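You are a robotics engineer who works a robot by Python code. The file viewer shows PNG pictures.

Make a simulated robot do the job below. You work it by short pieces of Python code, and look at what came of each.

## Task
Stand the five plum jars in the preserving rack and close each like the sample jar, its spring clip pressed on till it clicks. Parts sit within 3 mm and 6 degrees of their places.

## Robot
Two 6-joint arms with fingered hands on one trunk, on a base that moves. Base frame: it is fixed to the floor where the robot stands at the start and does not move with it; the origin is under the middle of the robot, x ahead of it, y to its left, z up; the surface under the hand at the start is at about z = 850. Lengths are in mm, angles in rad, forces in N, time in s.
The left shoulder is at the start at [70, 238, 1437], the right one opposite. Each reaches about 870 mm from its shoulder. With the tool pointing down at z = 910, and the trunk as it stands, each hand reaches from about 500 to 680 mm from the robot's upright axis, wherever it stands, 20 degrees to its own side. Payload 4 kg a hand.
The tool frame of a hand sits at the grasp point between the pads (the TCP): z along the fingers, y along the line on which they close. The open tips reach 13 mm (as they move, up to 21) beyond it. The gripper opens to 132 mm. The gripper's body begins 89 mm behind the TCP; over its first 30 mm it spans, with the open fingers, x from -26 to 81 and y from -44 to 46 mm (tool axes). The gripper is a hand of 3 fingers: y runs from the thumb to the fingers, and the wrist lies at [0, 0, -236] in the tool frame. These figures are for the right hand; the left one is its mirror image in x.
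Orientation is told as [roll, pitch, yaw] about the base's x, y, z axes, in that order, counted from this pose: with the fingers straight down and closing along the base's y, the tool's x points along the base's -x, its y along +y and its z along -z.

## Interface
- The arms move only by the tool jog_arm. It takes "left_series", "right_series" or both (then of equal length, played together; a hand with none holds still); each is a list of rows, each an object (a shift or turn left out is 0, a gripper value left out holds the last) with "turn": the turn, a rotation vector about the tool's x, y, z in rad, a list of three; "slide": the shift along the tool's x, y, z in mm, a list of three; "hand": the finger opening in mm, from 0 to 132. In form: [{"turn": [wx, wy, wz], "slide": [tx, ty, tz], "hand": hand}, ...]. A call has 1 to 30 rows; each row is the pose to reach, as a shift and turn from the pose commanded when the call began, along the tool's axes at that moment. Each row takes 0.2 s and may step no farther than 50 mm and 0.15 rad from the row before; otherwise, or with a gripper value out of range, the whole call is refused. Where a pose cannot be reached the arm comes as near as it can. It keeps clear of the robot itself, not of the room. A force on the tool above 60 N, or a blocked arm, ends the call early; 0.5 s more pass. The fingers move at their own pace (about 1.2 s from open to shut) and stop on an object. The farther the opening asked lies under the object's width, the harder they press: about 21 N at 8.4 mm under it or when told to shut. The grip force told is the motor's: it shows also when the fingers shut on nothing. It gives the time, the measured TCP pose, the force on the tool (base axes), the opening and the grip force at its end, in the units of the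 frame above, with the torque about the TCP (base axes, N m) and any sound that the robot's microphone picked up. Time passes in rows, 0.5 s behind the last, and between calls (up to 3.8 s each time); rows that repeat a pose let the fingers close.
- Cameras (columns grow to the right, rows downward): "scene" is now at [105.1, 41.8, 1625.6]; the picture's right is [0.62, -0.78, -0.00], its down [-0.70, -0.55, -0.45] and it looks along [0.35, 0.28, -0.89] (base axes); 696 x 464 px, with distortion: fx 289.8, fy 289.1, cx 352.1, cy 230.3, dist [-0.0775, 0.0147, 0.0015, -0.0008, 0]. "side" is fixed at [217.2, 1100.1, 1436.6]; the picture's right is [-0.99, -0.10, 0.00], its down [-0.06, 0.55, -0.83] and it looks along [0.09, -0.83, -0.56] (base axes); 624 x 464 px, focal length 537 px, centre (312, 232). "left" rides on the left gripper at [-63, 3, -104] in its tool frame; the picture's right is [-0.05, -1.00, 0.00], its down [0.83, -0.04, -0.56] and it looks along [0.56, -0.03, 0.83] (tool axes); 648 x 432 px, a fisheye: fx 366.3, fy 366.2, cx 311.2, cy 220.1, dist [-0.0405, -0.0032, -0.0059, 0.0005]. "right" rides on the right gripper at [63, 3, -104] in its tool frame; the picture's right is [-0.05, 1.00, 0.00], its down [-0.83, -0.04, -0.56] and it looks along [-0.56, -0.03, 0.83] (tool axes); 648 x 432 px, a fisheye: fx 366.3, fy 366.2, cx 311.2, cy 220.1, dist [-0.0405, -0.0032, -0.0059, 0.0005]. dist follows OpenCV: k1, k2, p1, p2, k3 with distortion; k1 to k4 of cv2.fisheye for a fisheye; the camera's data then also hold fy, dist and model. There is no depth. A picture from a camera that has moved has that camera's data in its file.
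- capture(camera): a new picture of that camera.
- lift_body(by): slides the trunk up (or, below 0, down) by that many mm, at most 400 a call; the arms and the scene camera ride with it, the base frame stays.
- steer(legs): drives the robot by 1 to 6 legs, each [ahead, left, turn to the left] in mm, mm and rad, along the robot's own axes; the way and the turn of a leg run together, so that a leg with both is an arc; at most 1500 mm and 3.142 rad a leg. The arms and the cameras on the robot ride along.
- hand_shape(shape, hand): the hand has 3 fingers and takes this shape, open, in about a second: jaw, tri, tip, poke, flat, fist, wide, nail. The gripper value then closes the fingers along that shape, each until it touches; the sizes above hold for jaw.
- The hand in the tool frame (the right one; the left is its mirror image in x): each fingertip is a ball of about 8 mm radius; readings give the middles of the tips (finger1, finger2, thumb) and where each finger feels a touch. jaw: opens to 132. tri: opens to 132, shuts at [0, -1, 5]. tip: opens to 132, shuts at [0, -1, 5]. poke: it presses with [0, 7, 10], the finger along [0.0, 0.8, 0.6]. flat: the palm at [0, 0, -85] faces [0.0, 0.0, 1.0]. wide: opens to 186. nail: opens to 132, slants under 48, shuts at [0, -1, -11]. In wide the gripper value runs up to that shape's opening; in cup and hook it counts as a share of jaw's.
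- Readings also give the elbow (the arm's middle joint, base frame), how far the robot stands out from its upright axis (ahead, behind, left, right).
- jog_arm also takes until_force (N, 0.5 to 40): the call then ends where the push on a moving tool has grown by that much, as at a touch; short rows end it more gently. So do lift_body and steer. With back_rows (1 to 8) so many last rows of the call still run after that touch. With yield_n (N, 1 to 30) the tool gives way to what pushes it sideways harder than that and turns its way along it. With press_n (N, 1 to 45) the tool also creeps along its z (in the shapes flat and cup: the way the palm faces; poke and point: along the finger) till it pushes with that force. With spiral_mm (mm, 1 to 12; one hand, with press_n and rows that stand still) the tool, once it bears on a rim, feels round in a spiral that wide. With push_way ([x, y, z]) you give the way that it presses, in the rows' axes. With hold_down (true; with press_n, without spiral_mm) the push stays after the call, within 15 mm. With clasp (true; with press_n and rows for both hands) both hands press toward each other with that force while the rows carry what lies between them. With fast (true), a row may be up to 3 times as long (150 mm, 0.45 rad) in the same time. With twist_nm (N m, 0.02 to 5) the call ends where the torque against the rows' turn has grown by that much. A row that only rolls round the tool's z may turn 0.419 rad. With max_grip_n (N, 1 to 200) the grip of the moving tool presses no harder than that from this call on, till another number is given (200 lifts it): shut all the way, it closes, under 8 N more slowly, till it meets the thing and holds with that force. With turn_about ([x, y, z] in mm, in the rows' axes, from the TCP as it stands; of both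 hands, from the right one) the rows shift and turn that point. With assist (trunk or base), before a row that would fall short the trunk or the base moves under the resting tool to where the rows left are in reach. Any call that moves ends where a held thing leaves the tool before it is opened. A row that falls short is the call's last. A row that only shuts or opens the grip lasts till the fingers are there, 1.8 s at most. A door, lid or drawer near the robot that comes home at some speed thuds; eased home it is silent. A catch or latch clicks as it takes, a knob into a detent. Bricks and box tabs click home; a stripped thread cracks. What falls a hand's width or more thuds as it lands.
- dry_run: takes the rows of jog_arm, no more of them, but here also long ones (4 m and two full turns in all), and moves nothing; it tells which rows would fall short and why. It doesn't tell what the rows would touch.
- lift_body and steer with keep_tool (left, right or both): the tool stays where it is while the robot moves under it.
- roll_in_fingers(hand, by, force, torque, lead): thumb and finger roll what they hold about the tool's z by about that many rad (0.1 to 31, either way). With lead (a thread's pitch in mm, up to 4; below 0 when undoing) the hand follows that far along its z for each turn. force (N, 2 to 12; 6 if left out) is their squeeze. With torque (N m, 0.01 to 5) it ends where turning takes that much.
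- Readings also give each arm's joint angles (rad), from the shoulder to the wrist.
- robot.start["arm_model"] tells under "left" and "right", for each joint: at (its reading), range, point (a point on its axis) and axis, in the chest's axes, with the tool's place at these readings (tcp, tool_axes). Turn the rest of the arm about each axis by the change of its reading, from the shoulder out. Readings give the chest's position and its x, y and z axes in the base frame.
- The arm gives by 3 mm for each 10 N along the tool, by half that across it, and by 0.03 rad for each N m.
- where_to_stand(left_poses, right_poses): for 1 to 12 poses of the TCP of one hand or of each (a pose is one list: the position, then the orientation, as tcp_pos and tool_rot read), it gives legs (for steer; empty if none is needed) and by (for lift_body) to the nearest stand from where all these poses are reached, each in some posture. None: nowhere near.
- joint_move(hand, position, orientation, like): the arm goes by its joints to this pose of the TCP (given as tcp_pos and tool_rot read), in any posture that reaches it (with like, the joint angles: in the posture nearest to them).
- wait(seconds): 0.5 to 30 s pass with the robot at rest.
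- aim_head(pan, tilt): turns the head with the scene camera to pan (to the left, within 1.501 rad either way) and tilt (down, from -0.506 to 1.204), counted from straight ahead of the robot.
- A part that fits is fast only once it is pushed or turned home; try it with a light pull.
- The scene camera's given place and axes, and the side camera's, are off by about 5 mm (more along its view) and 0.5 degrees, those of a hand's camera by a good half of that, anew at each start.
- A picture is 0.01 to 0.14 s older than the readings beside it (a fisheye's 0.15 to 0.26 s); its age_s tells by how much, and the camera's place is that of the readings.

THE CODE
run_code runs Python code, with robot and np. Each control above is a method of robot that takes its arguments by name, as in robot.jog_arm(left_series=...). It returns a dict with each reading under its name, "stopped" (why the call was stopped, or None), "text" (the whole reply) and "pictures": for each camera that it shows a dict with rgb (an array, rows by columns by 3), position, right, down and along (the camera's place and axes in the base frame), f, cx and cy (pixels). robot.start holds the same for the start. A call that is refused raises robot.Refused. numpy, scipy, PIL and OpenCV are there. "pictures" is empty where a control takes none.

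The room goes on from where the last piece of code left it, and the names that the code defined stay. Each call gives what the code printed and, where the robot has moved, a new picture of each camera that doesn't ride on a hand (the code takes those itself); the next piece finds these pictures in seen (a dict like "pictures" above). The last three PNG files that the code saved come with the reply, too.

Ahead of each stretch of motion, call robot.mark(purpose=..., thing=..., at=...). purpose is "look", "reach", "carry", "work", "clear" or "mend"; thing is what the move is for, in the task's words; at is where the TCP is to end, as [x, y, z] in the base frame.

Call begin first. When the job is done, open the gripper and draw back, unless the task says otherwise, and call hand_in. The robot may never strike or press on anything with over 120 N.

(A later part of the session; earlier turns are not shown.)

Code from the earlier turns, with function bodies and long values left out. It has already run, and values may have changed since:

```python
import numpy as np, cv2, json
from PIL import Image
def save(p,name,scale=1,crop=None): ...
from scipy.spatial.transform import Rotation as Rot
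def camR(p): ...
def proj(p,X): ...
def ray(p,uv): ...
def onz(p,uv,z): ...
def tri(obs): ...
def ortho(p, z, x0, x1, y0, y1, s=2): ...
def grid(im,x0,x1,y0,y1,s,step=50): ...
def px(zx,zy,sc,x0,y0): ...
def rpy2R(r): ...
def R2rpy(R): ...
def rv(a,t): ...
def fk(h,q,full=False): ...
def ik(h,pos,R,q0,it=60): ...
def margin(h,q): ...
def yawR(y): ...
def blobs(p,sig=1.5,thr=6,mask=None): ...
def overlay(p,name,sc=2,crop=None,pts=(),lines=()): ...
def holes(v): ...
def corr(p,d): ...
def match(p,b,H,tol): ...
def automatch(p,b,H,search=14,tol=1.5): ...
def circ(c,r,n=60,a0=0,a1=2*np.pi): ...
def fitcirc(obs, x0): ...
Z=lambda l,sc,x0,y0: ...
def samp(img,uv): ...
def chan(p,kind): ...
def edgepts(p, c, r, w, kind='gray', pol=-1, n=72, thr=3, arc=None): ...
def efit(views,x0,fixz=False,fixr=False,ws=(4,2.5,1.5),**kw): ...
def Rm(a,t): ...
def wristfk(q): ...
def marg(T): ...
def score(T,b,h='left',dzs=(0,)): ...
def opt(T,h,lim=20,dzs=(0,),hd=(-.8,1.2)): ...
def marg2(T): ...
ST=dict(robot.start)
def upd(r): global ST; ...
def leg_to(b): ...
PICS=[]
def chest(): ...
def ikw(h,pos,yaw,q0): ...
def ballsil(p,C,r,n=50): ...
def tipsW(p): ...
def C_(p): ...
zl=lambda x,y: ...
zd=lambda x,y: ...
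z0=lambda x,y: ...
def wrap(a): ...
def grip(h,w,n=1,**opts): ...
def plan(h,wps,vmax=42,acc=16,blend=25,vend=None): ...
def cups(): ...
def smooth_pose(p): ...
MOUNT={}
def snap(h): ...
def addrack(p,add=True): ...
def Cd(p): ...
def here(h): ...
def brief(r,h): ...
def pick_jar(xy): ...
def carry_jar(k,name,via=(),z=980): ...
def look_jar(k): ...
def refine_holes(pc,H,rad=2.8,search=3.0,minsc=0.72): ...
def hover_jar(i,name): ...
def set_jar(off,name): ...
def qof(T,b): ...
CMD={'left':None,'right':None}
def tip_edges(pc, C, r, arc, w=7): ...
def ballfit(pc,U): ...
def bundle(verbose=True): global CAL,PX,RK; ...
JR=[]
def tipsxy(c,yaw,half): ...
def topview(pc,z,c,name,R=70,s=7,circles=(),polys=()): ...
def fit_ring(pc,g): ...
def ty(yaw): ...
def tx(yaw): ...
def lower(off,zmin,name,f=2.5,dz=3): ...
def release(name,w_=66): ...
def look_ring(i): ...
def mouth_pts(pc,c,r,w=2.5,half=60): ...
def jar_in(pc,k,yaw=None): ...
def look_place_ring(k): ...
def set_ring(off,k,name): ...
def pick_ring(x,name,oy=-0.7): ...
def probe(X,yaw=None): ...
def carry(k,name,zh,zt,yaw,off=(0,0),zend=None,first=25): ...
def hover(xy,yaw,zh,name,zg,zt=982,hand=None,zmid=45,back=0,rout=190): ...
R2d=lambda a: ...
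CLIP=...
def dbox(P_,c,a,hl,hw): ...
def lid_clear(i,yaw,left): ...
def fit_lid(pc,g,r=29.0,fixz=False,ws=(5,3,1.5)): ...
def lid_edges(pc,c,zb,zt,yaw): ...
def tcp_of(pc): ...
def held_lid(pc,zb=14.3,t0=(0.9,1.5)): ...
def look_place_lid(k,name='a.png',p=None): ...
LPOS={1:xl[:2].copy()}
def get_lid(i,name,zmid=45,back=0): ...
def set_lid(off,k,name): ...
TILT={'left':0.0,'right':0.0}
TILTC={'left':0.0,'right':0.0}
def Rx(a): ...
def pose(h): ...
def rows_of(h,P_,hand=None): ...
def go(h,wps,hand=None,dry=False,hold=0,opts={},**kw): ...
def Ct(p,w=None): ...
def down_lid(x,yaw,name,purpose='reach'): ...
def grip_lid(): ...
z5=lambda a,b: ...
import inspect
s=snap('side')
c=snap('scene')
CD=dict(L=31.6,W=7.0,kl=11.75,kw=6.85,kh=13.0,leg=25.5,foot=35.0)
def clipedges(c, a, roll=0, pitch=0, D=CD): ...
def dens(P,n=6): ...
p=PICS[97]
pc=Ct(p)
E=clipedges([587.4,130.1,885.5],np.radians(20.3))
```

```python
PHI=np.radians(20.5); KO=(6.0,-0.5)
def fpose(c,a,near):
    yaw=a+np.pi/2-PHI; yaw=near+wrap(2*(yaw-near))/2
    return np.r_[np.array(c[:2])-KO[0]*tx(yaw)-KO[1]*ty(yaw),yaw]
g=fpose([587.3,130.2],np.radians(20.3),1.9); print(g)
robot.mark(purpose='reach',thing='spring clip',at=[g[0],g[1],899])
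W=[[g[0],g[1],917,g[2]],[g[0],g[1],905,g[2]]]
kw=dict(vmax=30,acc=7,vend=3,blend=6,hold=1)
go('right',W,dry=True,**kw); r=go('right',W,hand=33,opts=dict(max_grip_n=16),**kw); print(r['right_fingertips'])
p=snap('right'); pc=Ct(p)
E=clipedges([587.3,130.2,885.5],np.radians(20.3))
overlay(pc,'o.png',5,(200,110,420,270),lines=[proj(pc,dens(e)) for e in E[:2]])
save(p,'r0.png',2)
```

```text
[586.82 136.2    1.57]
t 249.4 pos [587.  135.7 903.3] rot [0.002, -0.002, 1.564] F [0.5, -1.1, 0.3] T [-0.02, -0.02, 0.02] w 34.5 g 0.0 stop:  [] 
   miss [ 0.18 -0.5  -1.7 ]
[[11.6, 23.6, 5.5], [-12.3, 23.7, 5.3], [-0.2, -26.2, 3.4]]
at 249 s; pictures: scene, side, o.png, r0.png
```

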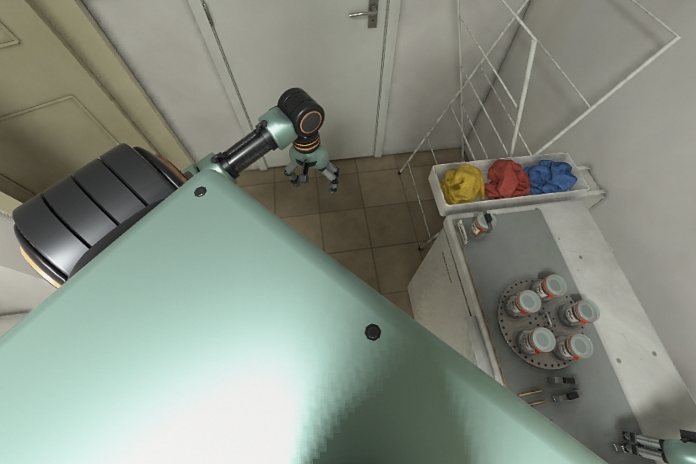

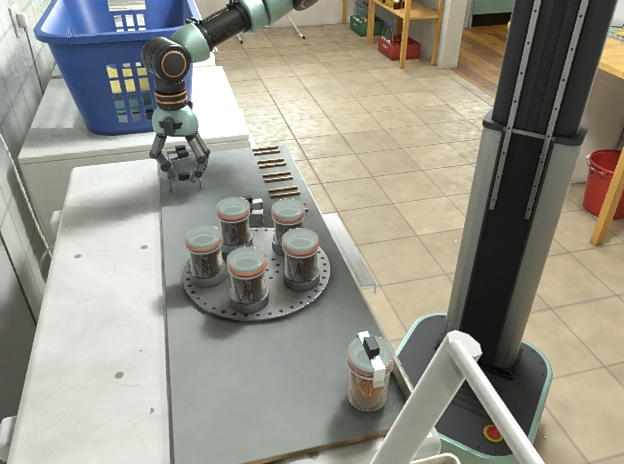

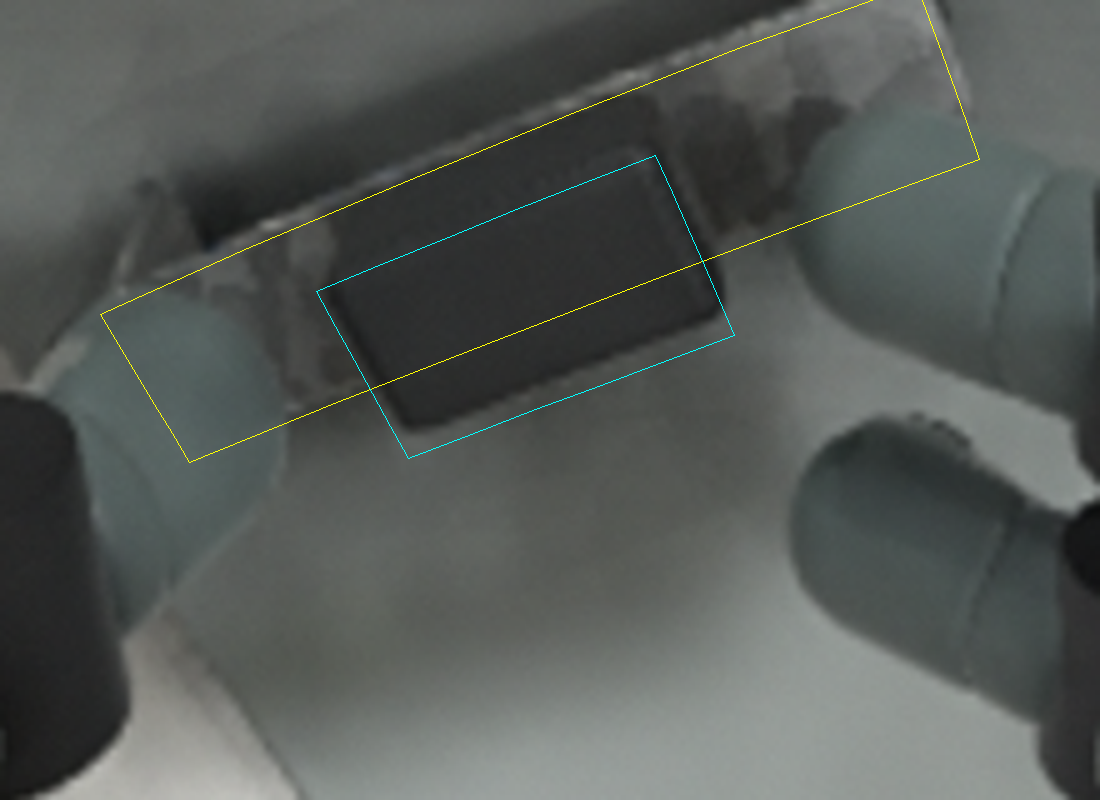

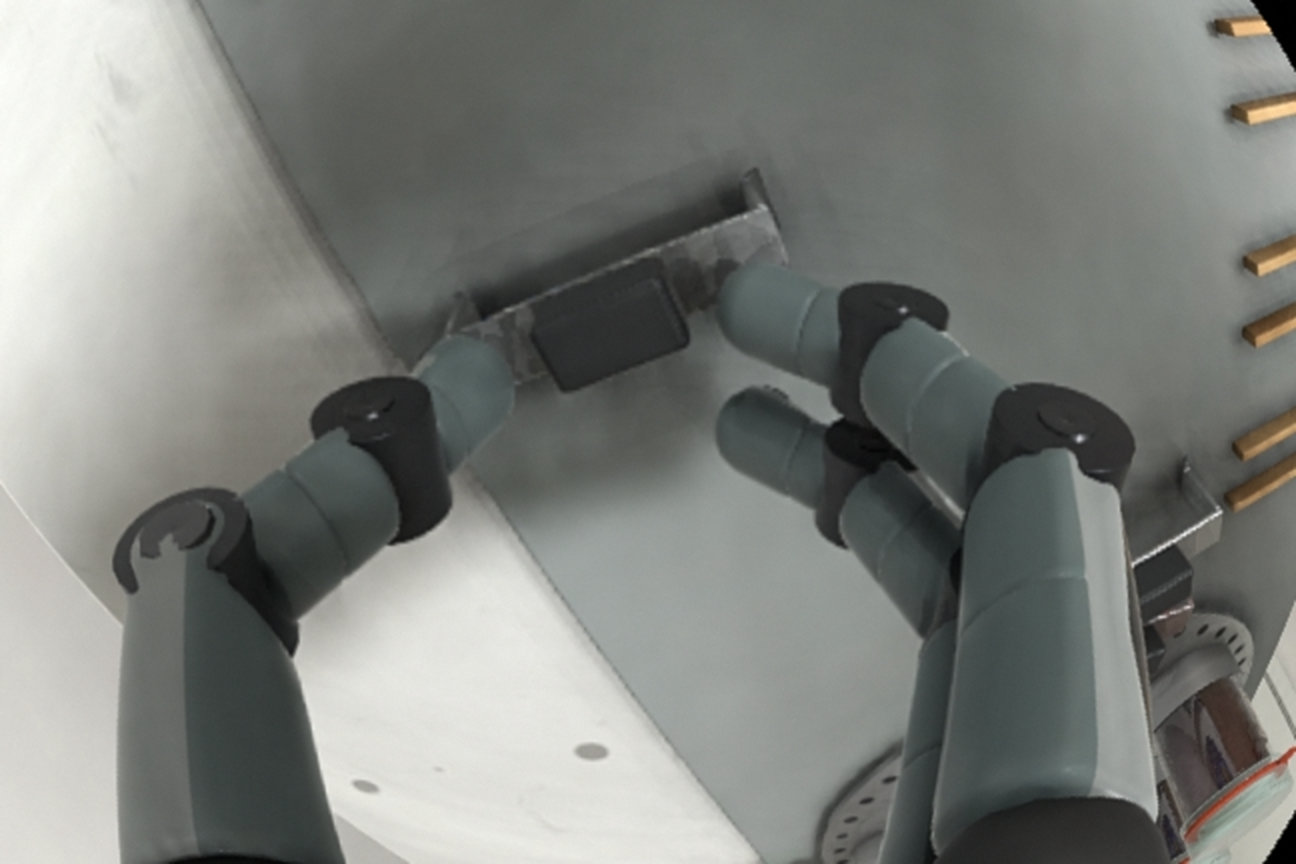

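```python
from scipy import ndimage as ndi
from scipy.optimize import minimize
import cv2
def fingermask(pc,w,tips):
    # rough silhouettes of the three fingers in the picture
    R=yawR(w[3]); M=np.zeros(pc['rgb'].shape[:2],np.uint8)
    for t,s in zip(tips,(1,1,-1)):
        for u in np.linspace(0,40,12):
            X=w[:3]+R@(np.array(t)+u*np.array([0,s*.8,-.6])); uv=proj(pc,X); rr=(9.2+u*.1)*pc['f']/np.linalg.norm(X-pc['position'])
            cv2.circle(M,(int(uv[0]),int(uv[1])),int(rr+1),1,-1)
    return M
def clipsegs(pc,x,D):
    R=Rot.from_euler('xyz',[x[4],x[5],x[3]]).as_matrix(); T=lambda P:np.array(P,float)@R.T+x[:3]
    n=np.sign((R.T@(pc['position']-x[:3]))[1]); L,W,kl,kw,kh=[D[k] for k in('L','W','kl','kw','kh')]
    S=[]
    def add(a,b,m,kind): S.append((T(np.linspace(a,b,m)),kind))
    for s in(1,-1):
        add([s*(kl+4),-n*W,0],[s*(L-1),-n*W,0],14,'e'); add([s*L,-W+1,0],[s*L,W-1,0],12,'e')
        add([s*kl,-kw+2,kh-1],[s*kl,kw-2,kh-1],10,'e')
    add([-L+1,n*W,-.4],[L-1,n*W,-.4],40,'r'); add([-kl+2,-n*(kw-.3),kh-.3],[kl-2,-n*(kw-.3),kh-.3],20,'e')
    return S
def clipfit(pc,x0,M=None,D=CD,sig=(3,3,1.5,.08,.001,.001),show='o.png',free=4,blurs=(2.5,1.4,.9)):
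    I=np.asarray(pc['rgb'],float).mean(2); I=np.log(I+25); x0=np.r_[x0,np.zeros(6-len(x0))]; sig=np.array(sig); x=x0.copy()
    for b in blurs:
        G=ndi.gaussian_filter(I,b*.7); S0=clipsegs(pc,x,D)
        vis=[(np.ones(len(P),bool) if M is None else ndi.map_coordinates(M,proj(pc,P)[:,::-1].T,order=0,cval=1)==0) for P,k in S0]
        def sc(u):
            xx=x0.copy(); xx[:free]+=u*sig[:free]; t=0
            for (P,k),v in zip(clipsegs(pc,xx,D),vis):
                if v.sum()<2: continue
                U=proj(pc,P); d=U[-1]-U[0]; nn=np.array([-d[1],d[0]])/np.linalg.norm(d); U=U[v]
                f=lambda o:ndi.map_coordinates(G,(U+nn*o)[:,::-1].T,order=1)
                g=np.abs(f(b*.7)-f(-b*.7)) if k=='e' else np.maximum(2*f(0)-f(b*1.5)-f(-b*1.5),0)
                t+=np.sqrt(g+.01).sum()
            return -t+.3*(u**2).sum()
        u=(x-x0)[:free]/sig[:free]
        o=minimize(sc,u,method='Nelder-Mead',options=dict(initial_simplex=np.r_[[u],u+np.eye(free)*.15*b],xatol=.005,fatol=.005,maxiter=600))
        x[:free]=x0[:free]+o.x*sig[:free]
    if show:
        c=proj(pc,x[:3]); E=clipedges(x[:3],x[3],x[4],x[5],D)
        overlay(pc,show,5,(c[0]-115,c[1]-75,c[0]+115,c[1]+75),lines=[proj(pc,dens(e)) for e in (E[0],E[1],E[3],E[4])])
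    return x
w=here('right'); M=fingermask(pc,w,p['tips'])
x=clipfit(pc,[587.3,130.2,885.5,np.radians(20.3)],M); print(x[:3],np.degrees(x[3]))
p1=PICS[97]; pc1=Ct(p1,np.array([587.33,128.7,926.33,1.955])); x1=clipfit(pc1,[587.3,130.2,885.5,np.radians(20.3)],fingermask(pc1,np.array([587.33,128.7,926.33,1.955]),p1['tips']),show='o2.png'); print(x1[:3],np.degrees(x1[3]))
print(w, fpose(x,x[3],w[3]))
```

```text
[587.13 129.09 885.93] 20.499502636809382
[587.32 129.74 887.  ] 20.783741700756686
[586.87 136.08 904.58   1.57] [586.63 135.09   1.57]
at 249 s; pictures: o.png, o2.png
```

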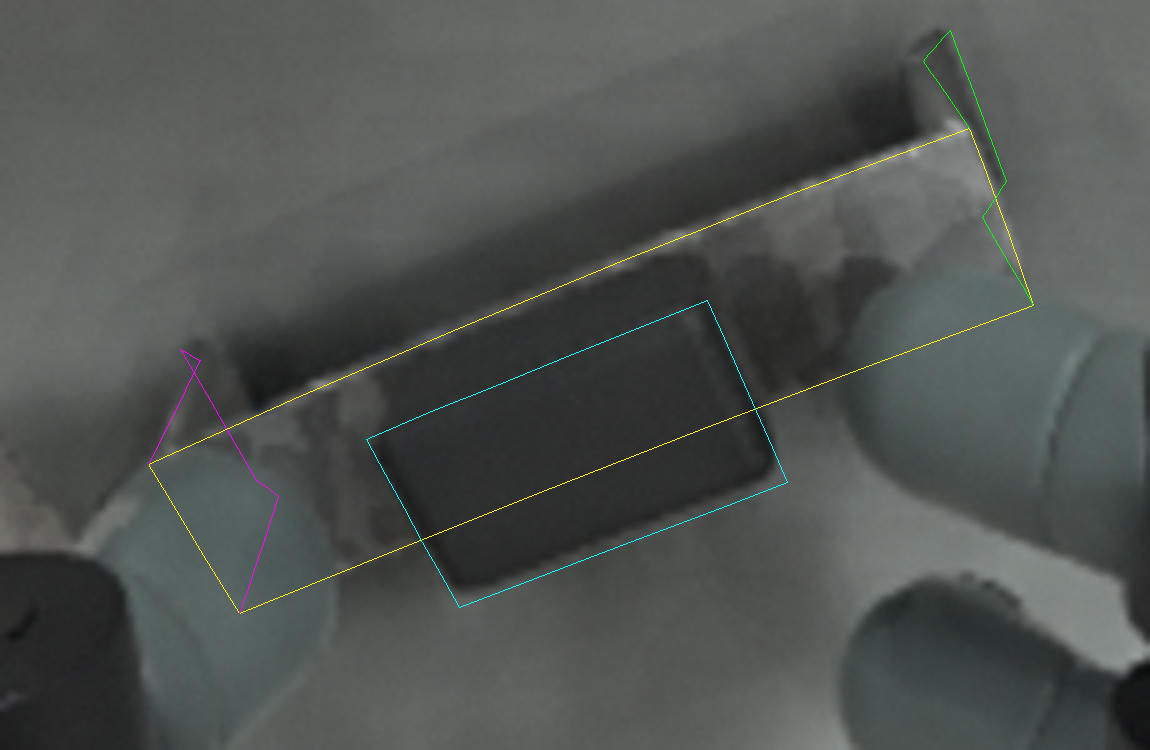

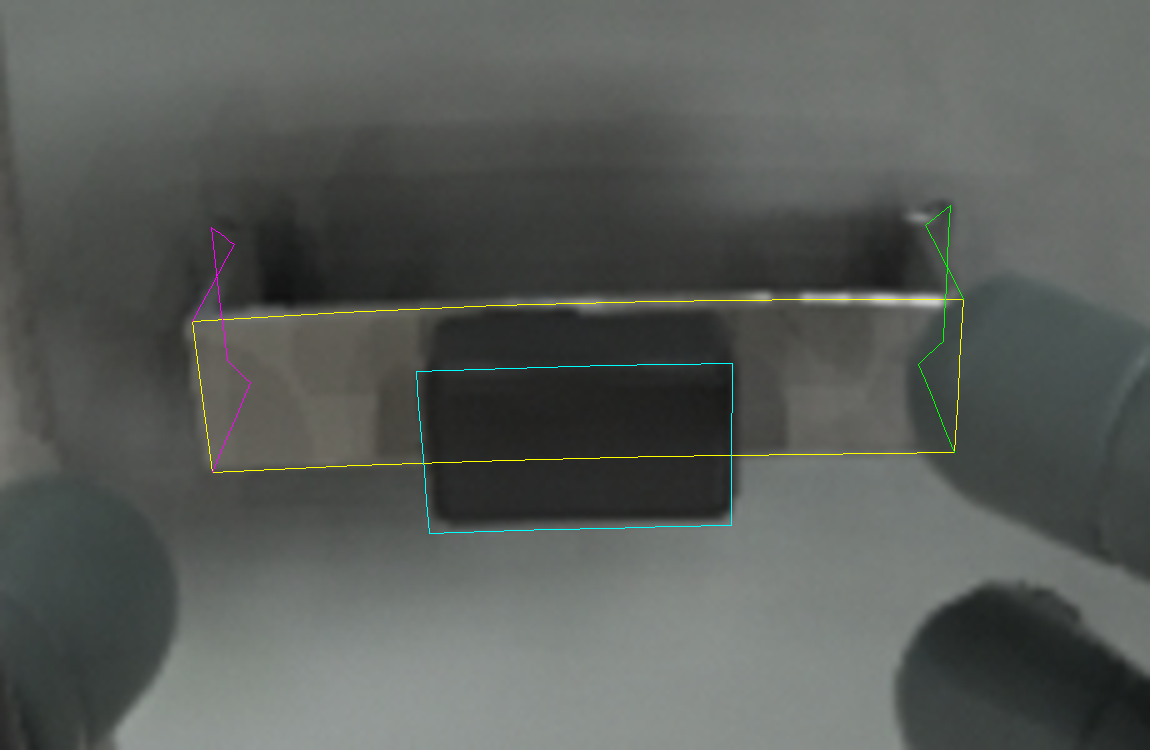

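```python
CD.update(kh=12.4,kw=6.5)
w=here('right'); g=fpose(x,x[3],w[3])
robot.mark(purpose='reach',thing='spring clip',at=[g[0],g[1],899])
r=go('right',[[g[0],g[1],902,g[2]],[g[0],g[1],897.5,g[2]]],vmax=2,acc=4,vend=1,blend=1,opts=dict(until_force=1.8)); print(r['right_fingertips'])
p=snap('right'); pc=Ct(p); w=here('right'); x=clipfit(pc,x[:4],fingermask(pc,w,p['tips'])); print(w,x[:3],np.degrees(x[3]),fpose(x,x[3],w[3]), w[2]-x[2])
```

```text
t 250.7 pos [586.9 135.4 900.9] rot [0.002, -0.002, 1.564] F [-0.2, 0.1, 0.8] T [-0.03, 0.01, 0.01] w 34.4 g 0.0 stop: stopped in row 4 (right hand): the force on the tool changed by as much as  [] [[12.6, 23.7, 14.2], None, None]
[[12.1, 24.7, 5.9], [-12.3, 23.7, 5.3], [-0.2, -26.2, 3.4]]
[586.9  135.4  900.9    1.56] [587.5  128.53 887.35] 20.22630760177865 [587.03 134.53   1.57] 13.549352821245293
at 251 s; pictures: scene, side, o.png
```

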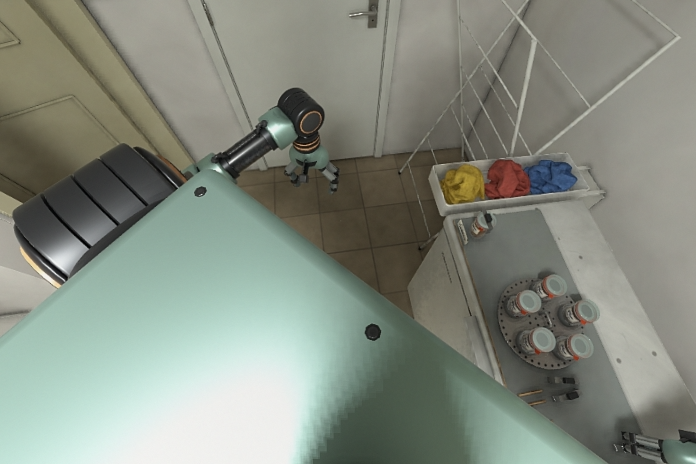

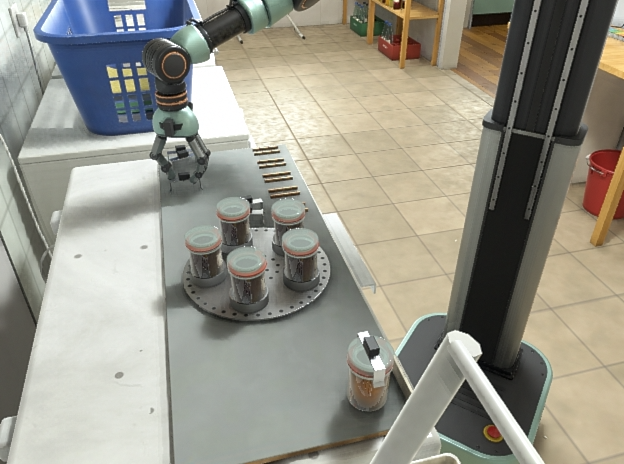

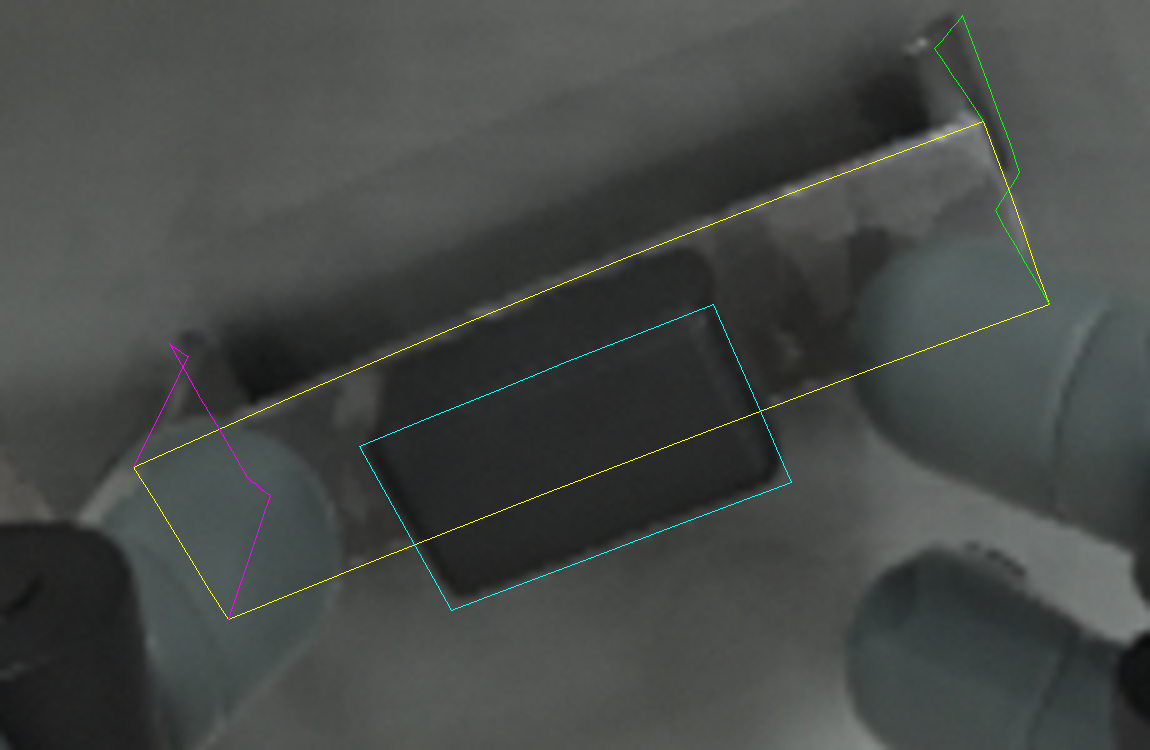

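```python
w=here('right'); TILT['right']=-0.04
robot.mark(purpose='reach',thing='spring clip',at=[587,134.6,900])
P_=np.tile([586.95,134.6,900.3,1.567],(3,1)); rows=rows_of('right',P_,33); rows+= [dict(rows[-1],hand=12)]
print(rows[0])
r=upd(robot.jog_arm(right_series=rows,press_n=2.5,max_grip_n=12)); brief(r,'right'); TILTC['right']=TILT['right']; CMD['right']=None; print(r['right_fingertips'])
p=snap('right'); save(p,'r0.png',5,(200,110,420,270))
```

```text
{'slide': [0.8008401102413516, -0.05663255219844915, 0.5982874491915758], 'turn': [-0.03800295883138037, 0.0020626769867862767, -0.0029575186117254543], 'hand': 33.0}
t 252.4 pos [586.3 135.6 900.8] rot [0.037, -0.005, 1.572] F [1.2, 0.0, 0.3] T [-0.02, 0.01, -0.02] w 19.5 g 12.0 stop:  [] [[8.5, 13.6, 5.0], None, [1.2, -9.2, 2.9]]
[[11.5, 18.6, 4.8], [-11.8, 9.4, 2.0], [0.1, -14.9, 2.6]]
at 252 s; pictures: scene, side, r0.png
```

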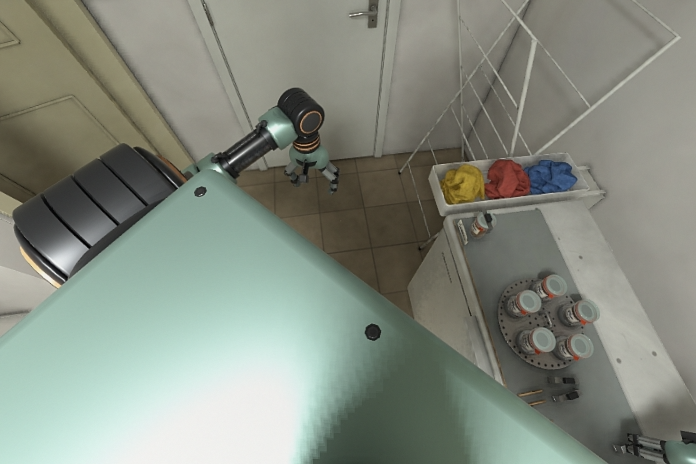

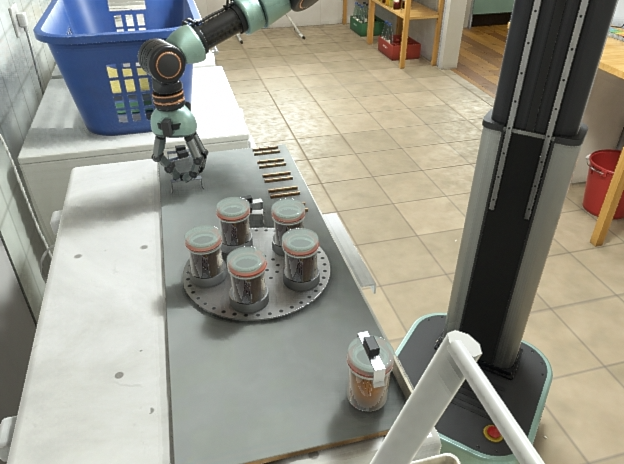

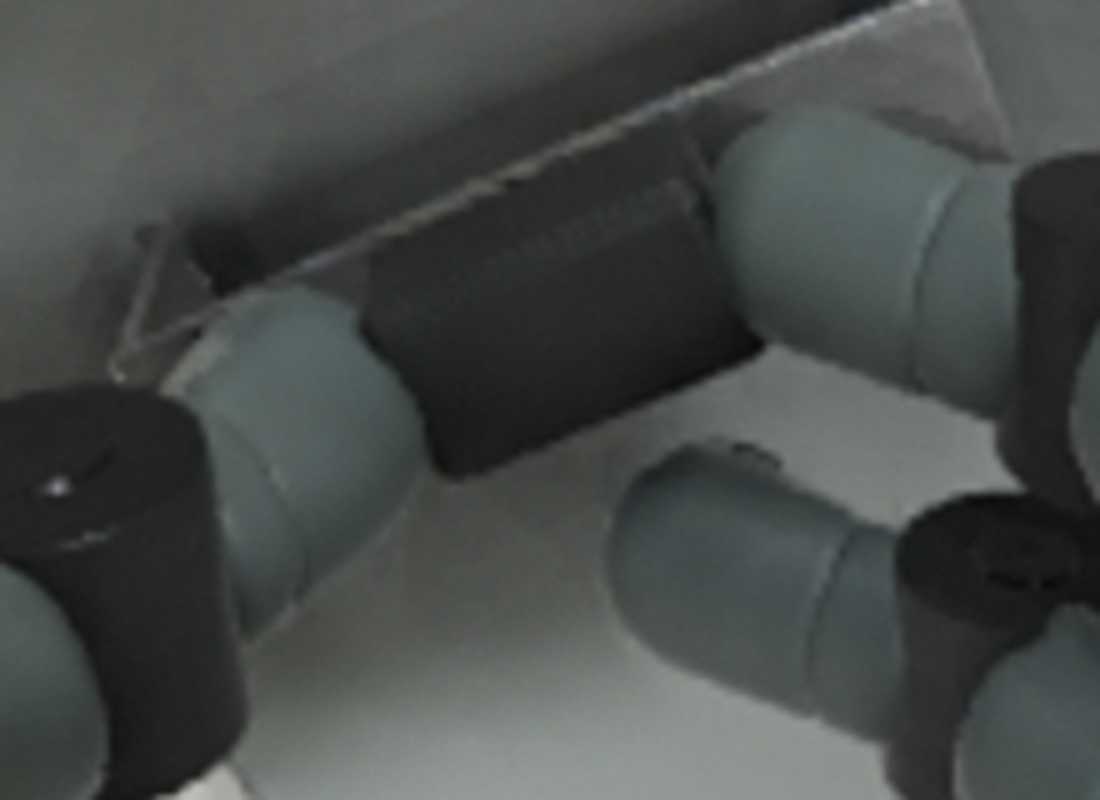

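```python
def Ctool(p):
    # camera in the tool frame turned so that it looks like a hand at the origin, yaw 0, no lean
    mp,mR=MOUNT['right']; Rt=yawR(0)@Rx(TILTC['right']); q=dict(p); q['position']=Rt@mp; q['right'],q['down'],q['along']=mR@Rt.T
    return corr(q,CAL['right'])
def inhand(p,x0=None,free=6,show='o.png'):
    pc=Ctool(p); w=np.zeros(4)
    if x0 is None: x0=np.r_[KO[0]*tx(0)+1.5*ty(0),-13.5,np.pi/2+PHI,0,0]
    x=clipfit(pc,x0,fingermask(pc,w,p['tips']),sig=(2,2,1.5,.08,.06,.05),free=free,show=show)
    print('in hand: tx,ty',round(x[:2]@tx(0),2),round(x[:2]@ty(0),2),'z',round(x[2],2),'phi,roll,pitch',np.degrees([x[3]-np.pi/2,x[4],x[5]])); return x
xh=inhand(p); xh=inhand(p,free=4,show='o2.png')
s=snap('side'); save(s,'s0.png',10,(145,135,225,205))
```

```text
in hand: tx,ty 6.2 2.23 z -13.35 phi,roll,pitch [21.81  0.7   0.47]
in hand: tx,ty 6.28 2.21 z -13.07 phi,roll,pitch [21.96  0.    0.  ]
at 252 s; pictures: o.png, o2.png, s0.png
```

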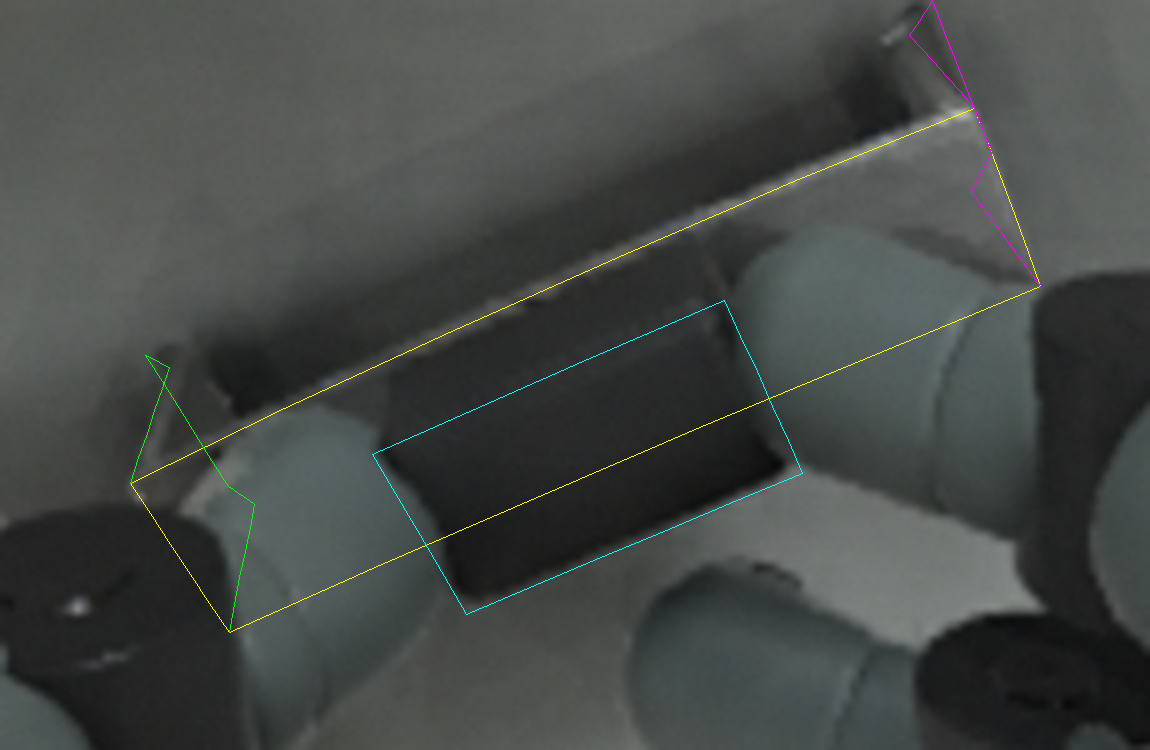

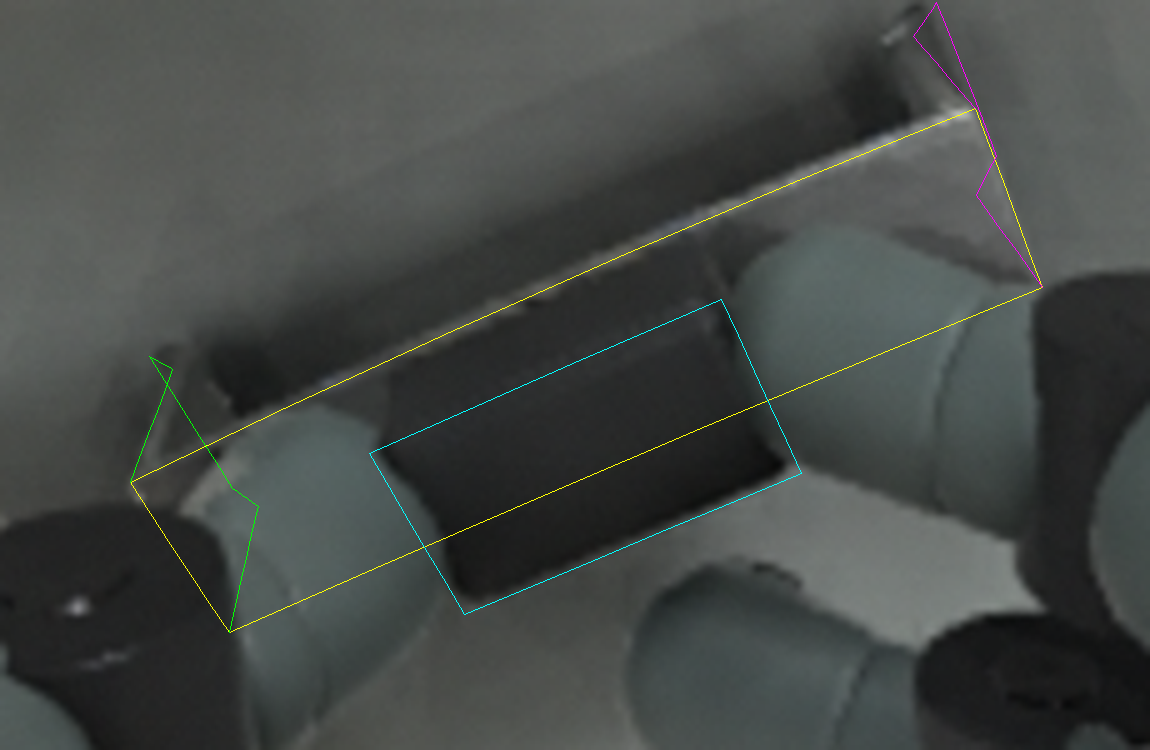

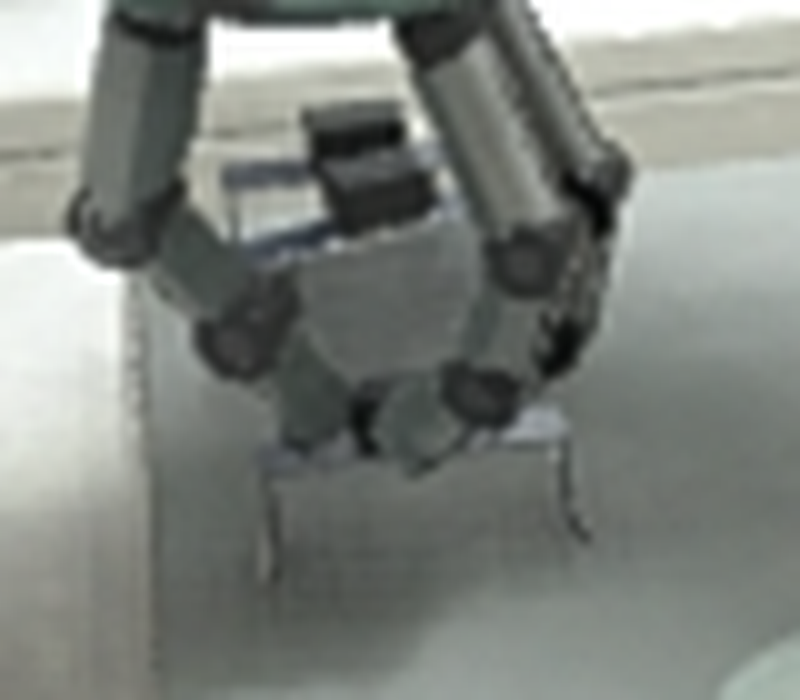

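```python
w=here('right')
robot.mark(purpose='carry',thing='spring clip',at=[w[0],w[1],915])
r=go('right',[[w[0],w[1],914,w[3]]],vmax=6,acc=4,hold=1); print(r['right_fingertips'])
p=snap('right'); xh=inhand(p); save(p,'r0.png',5,(200,95,430,255))
```

```text
t 253.5 pos [587.1 135.3 914.4] rot [0.037, -0.003, 1.572] F [0.5, -0.3, -0.2] T [0.0, 0.02, -0.02] w 17.8 g 12.3 stop:  [] [[9.0, 14.4, 5.1], None, [2.0, -9.0, 3.9]]
   miss [ 0.8 -0.3  0.4]
[[11.5, 18.6, 4.8], [-11.5, 7.9, 2.4], [0.1, -14.9, 2.6]]
in hand: tx,ty 5.95 1.97 z -13.58 phi,roll,pitch [21.98 -0.21  1.29]
at 254 s; pictures: scene, side, o.png, r0.png
```

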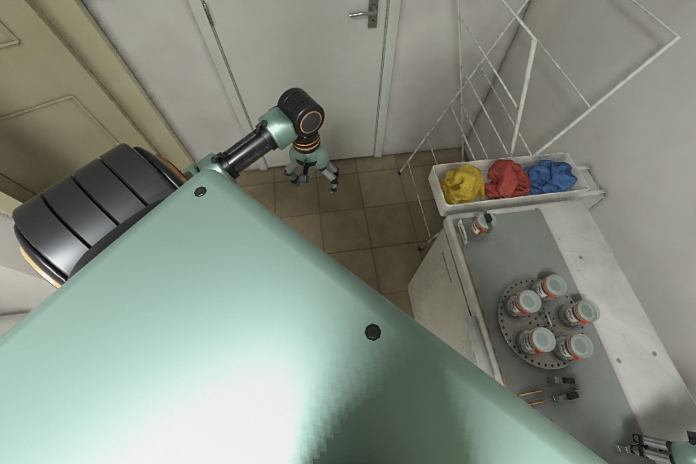

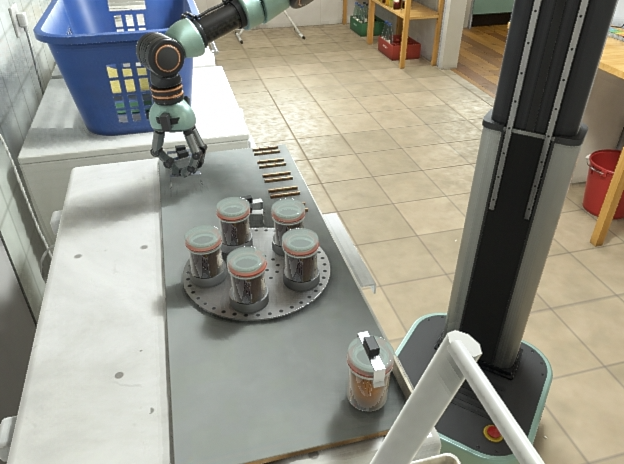

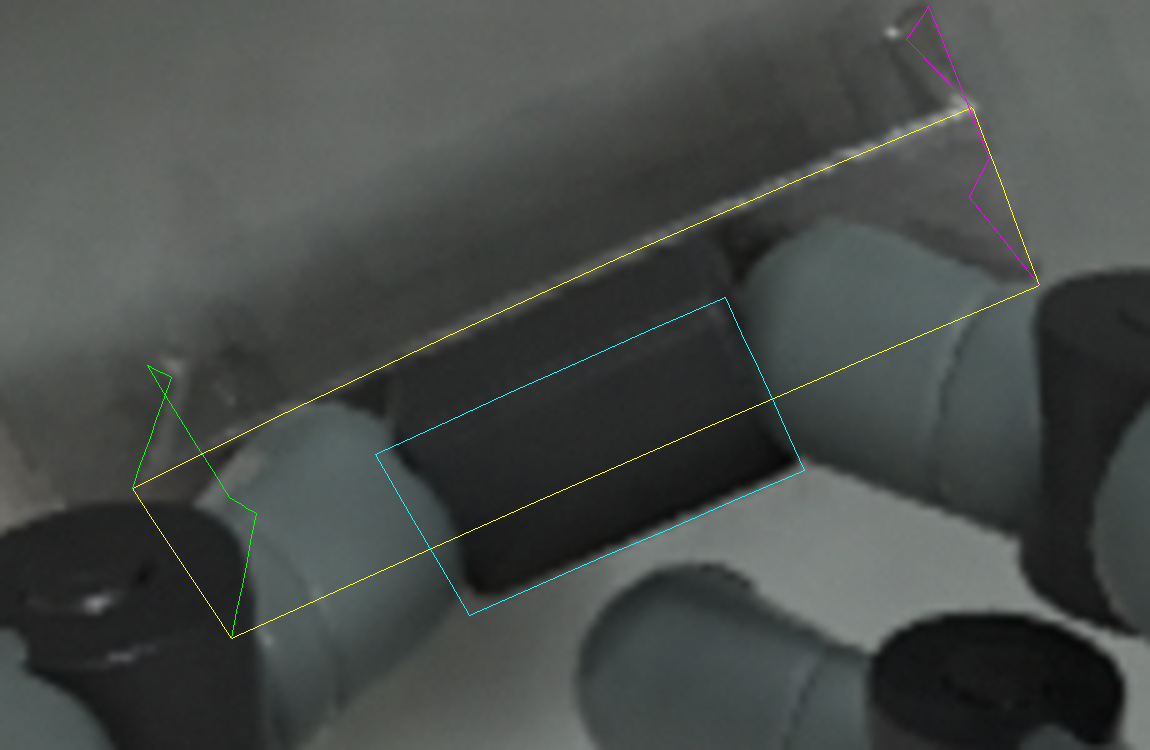

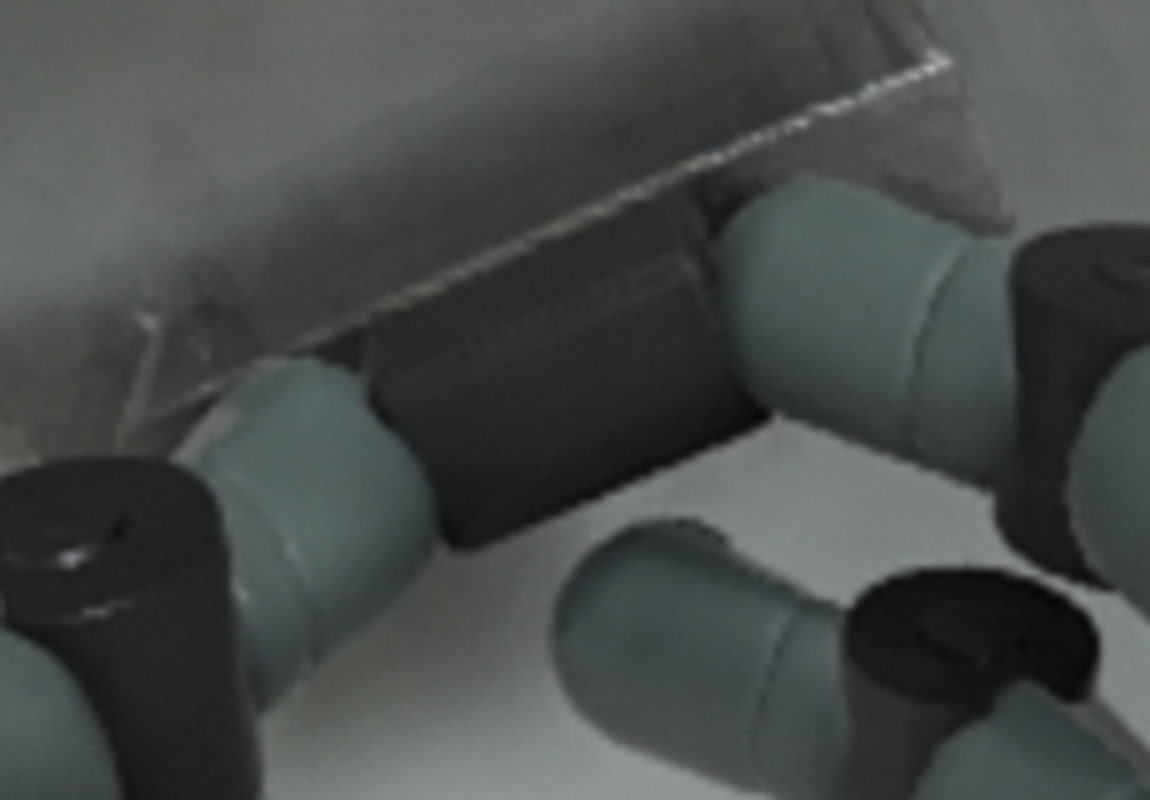

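```python
pa=PICS[-1]
r=upd(robot.wait(seconds=1.5)); brief(r,'right'); print(r['right_fingertips'])
pb=snap('right')
A=np.asarray(pa['rgb'],np.float32).mean(2); B=np.asarray(pb['rgb'],np.float32).mean(2)
def shift(A,B,u,v,h=12):
    T=A[v-h:v+h,u-h:u+h]; S=B[v-h-5:v+h+5,u-h-5:u+h+5]; m=cv2.matchTemplate(S,T,cv2.TM_CCOEFF_NORMED); j,i=np.unravel_index(m.argmax(),m.shape)
    if 0<i<10 and 0<j<10:
        di=(m[j,i-1]-m[j,i+1])/2/(m[j,i-1]-2*m[j,i]+m[j,i+1]); dj=(m[j-1,i]-m[j+1,i])/2/(m[j-1,i]-2*m[j,i]+m[j+1,i]); return np.round([i-5+di,j-5+dj,m.max()],2)
    return i-5,j-5,m.max()
for u,v in[(385,108),(228,172),(295,200),(335,140)]: print(u,v,shift(A,B,u,v))
xh=inhand(pb)
```

```text
t 255.0 pos [587.  135.4 914.2] rot [0.037, -0.003, 1.572] F [-0.3, -0.3, -1.1] T [-0.03, -0.02, -0.02] w 17.8 g 11.8 stop:  [] [[8.1, 14.5, 5.2], None, [2.4, -8.6, 3.7]]
[[11.5, 18.6, 4.8], [-11.5, 7.9, 2.4], [0.1, -14.9, 2.6]]
385 108 [ 0.06 -0.01  0.99]
228 172 [-0.01 -0.    0.94]
295 200 [0.01 0.01 1.  ]
335 140 [-0.08 -0.07  0.99]
in hand: tx,ty 6.02 1.92 z -13.44 phi,roll,pitch [21.85 -0.07  1.44]
at 255 s; pictures: scene, side, o.png
```

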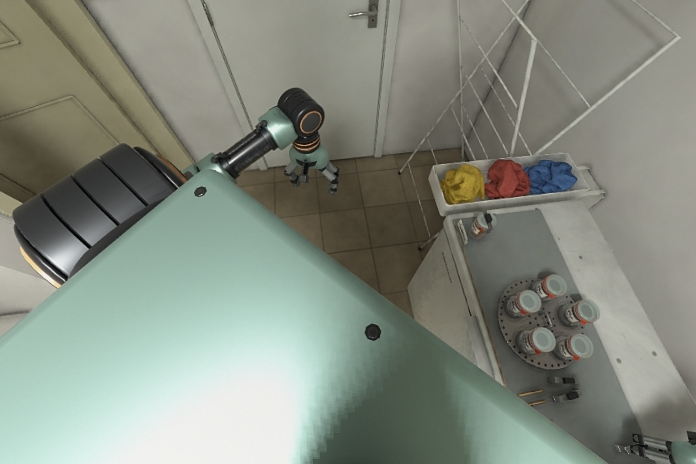

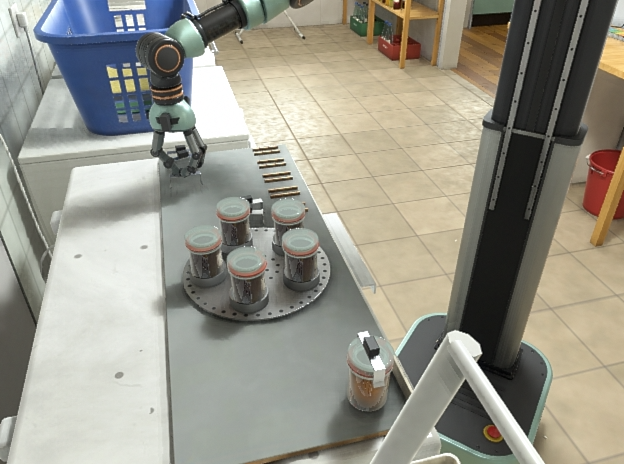

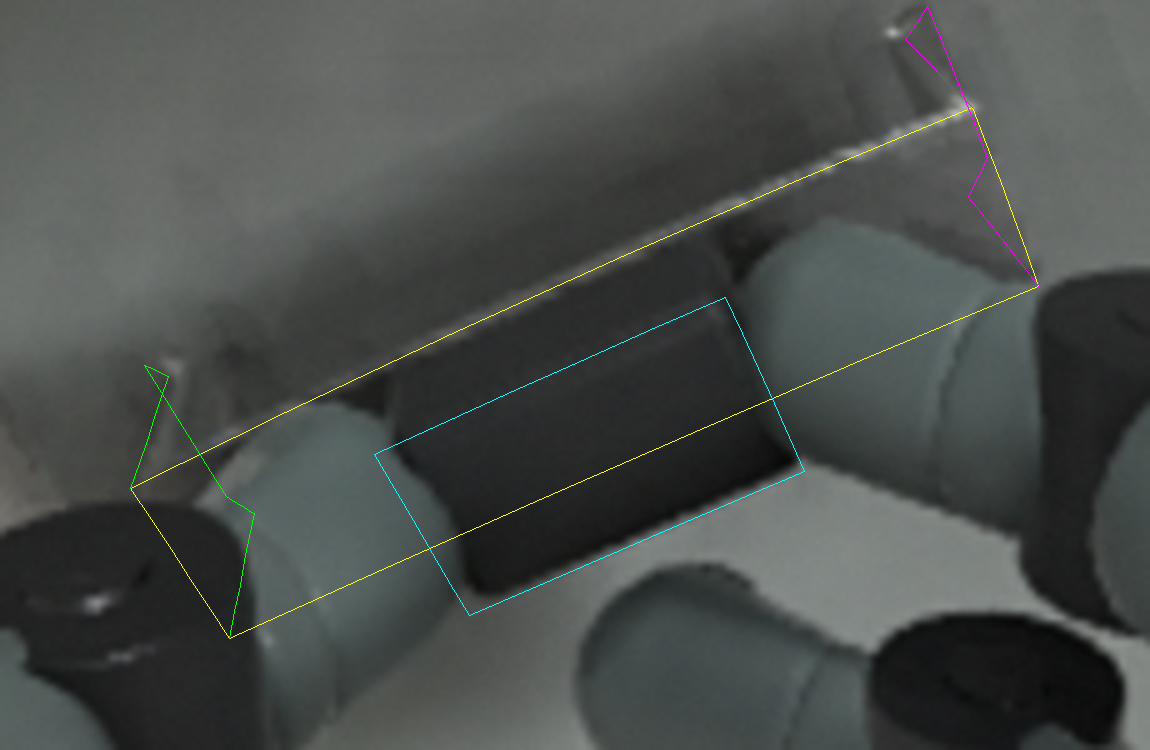

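```python
pc=Ctool(pb); c=proj(pc,xh[:3]); o=np.array([int(c[0]-115),int(c[1]-75)]); opx=lambda u,v:o+np.array([u,v])/5-.5
for z in(-13.4,-14.4,-15.4):
    A_=onz(pc,opx(153,484),z); B_=onz(pc,opx(972,106),z); d=B_-A_; n=np.array([-d[1],d[0],0])/np.linalg.norm(d); n*=-np.sign(n@(pc['position']-A_)); m=(A_+B_)/2+7*n
    K1=onz(pc,opx(172,364),z-21); K2=onz(pc,opx(892,32),z-21); mk=(K1+K2)/2+7*n
    print(z,np.linalg.norm(d),m[:2]@tx(0),m[:2]@ty(0),np.degrees(np.arctan2(d[1],d[0]))-90,'knees',np.linalg.norm(K2-K1),mk[:2]@tx(0),mk[:2]@ty(0))
from PIL import ImageOps
im=Image.fromarray(np.asarray(pb['rgb']).astype('uint8')).crop((205,80,425,220)).resize((1320,840),Image.LANCZOS); ImageOps.autocontrast(im).save('r0.png')
```

```text
-13.4 61.828038543207256 6.157270131227326 2.6613410746375736 22.90905730753461 knees 62.52188252577276 6.149438870717736 1.0679967151768848
-14.4 62.37410755872155 5.7560458482214845 2.6582087525165985 22.909057307534624 knees 62.98768558993908 5.810929808779099 1.053483661924922
-15.4 62.92017657423585 5.354821565215646 2.655076430395624 22.90905730753461 knees 63.453488654105406 5.472420746840461 1.0389706086729613
at 255 s; pictures: r0.png
```

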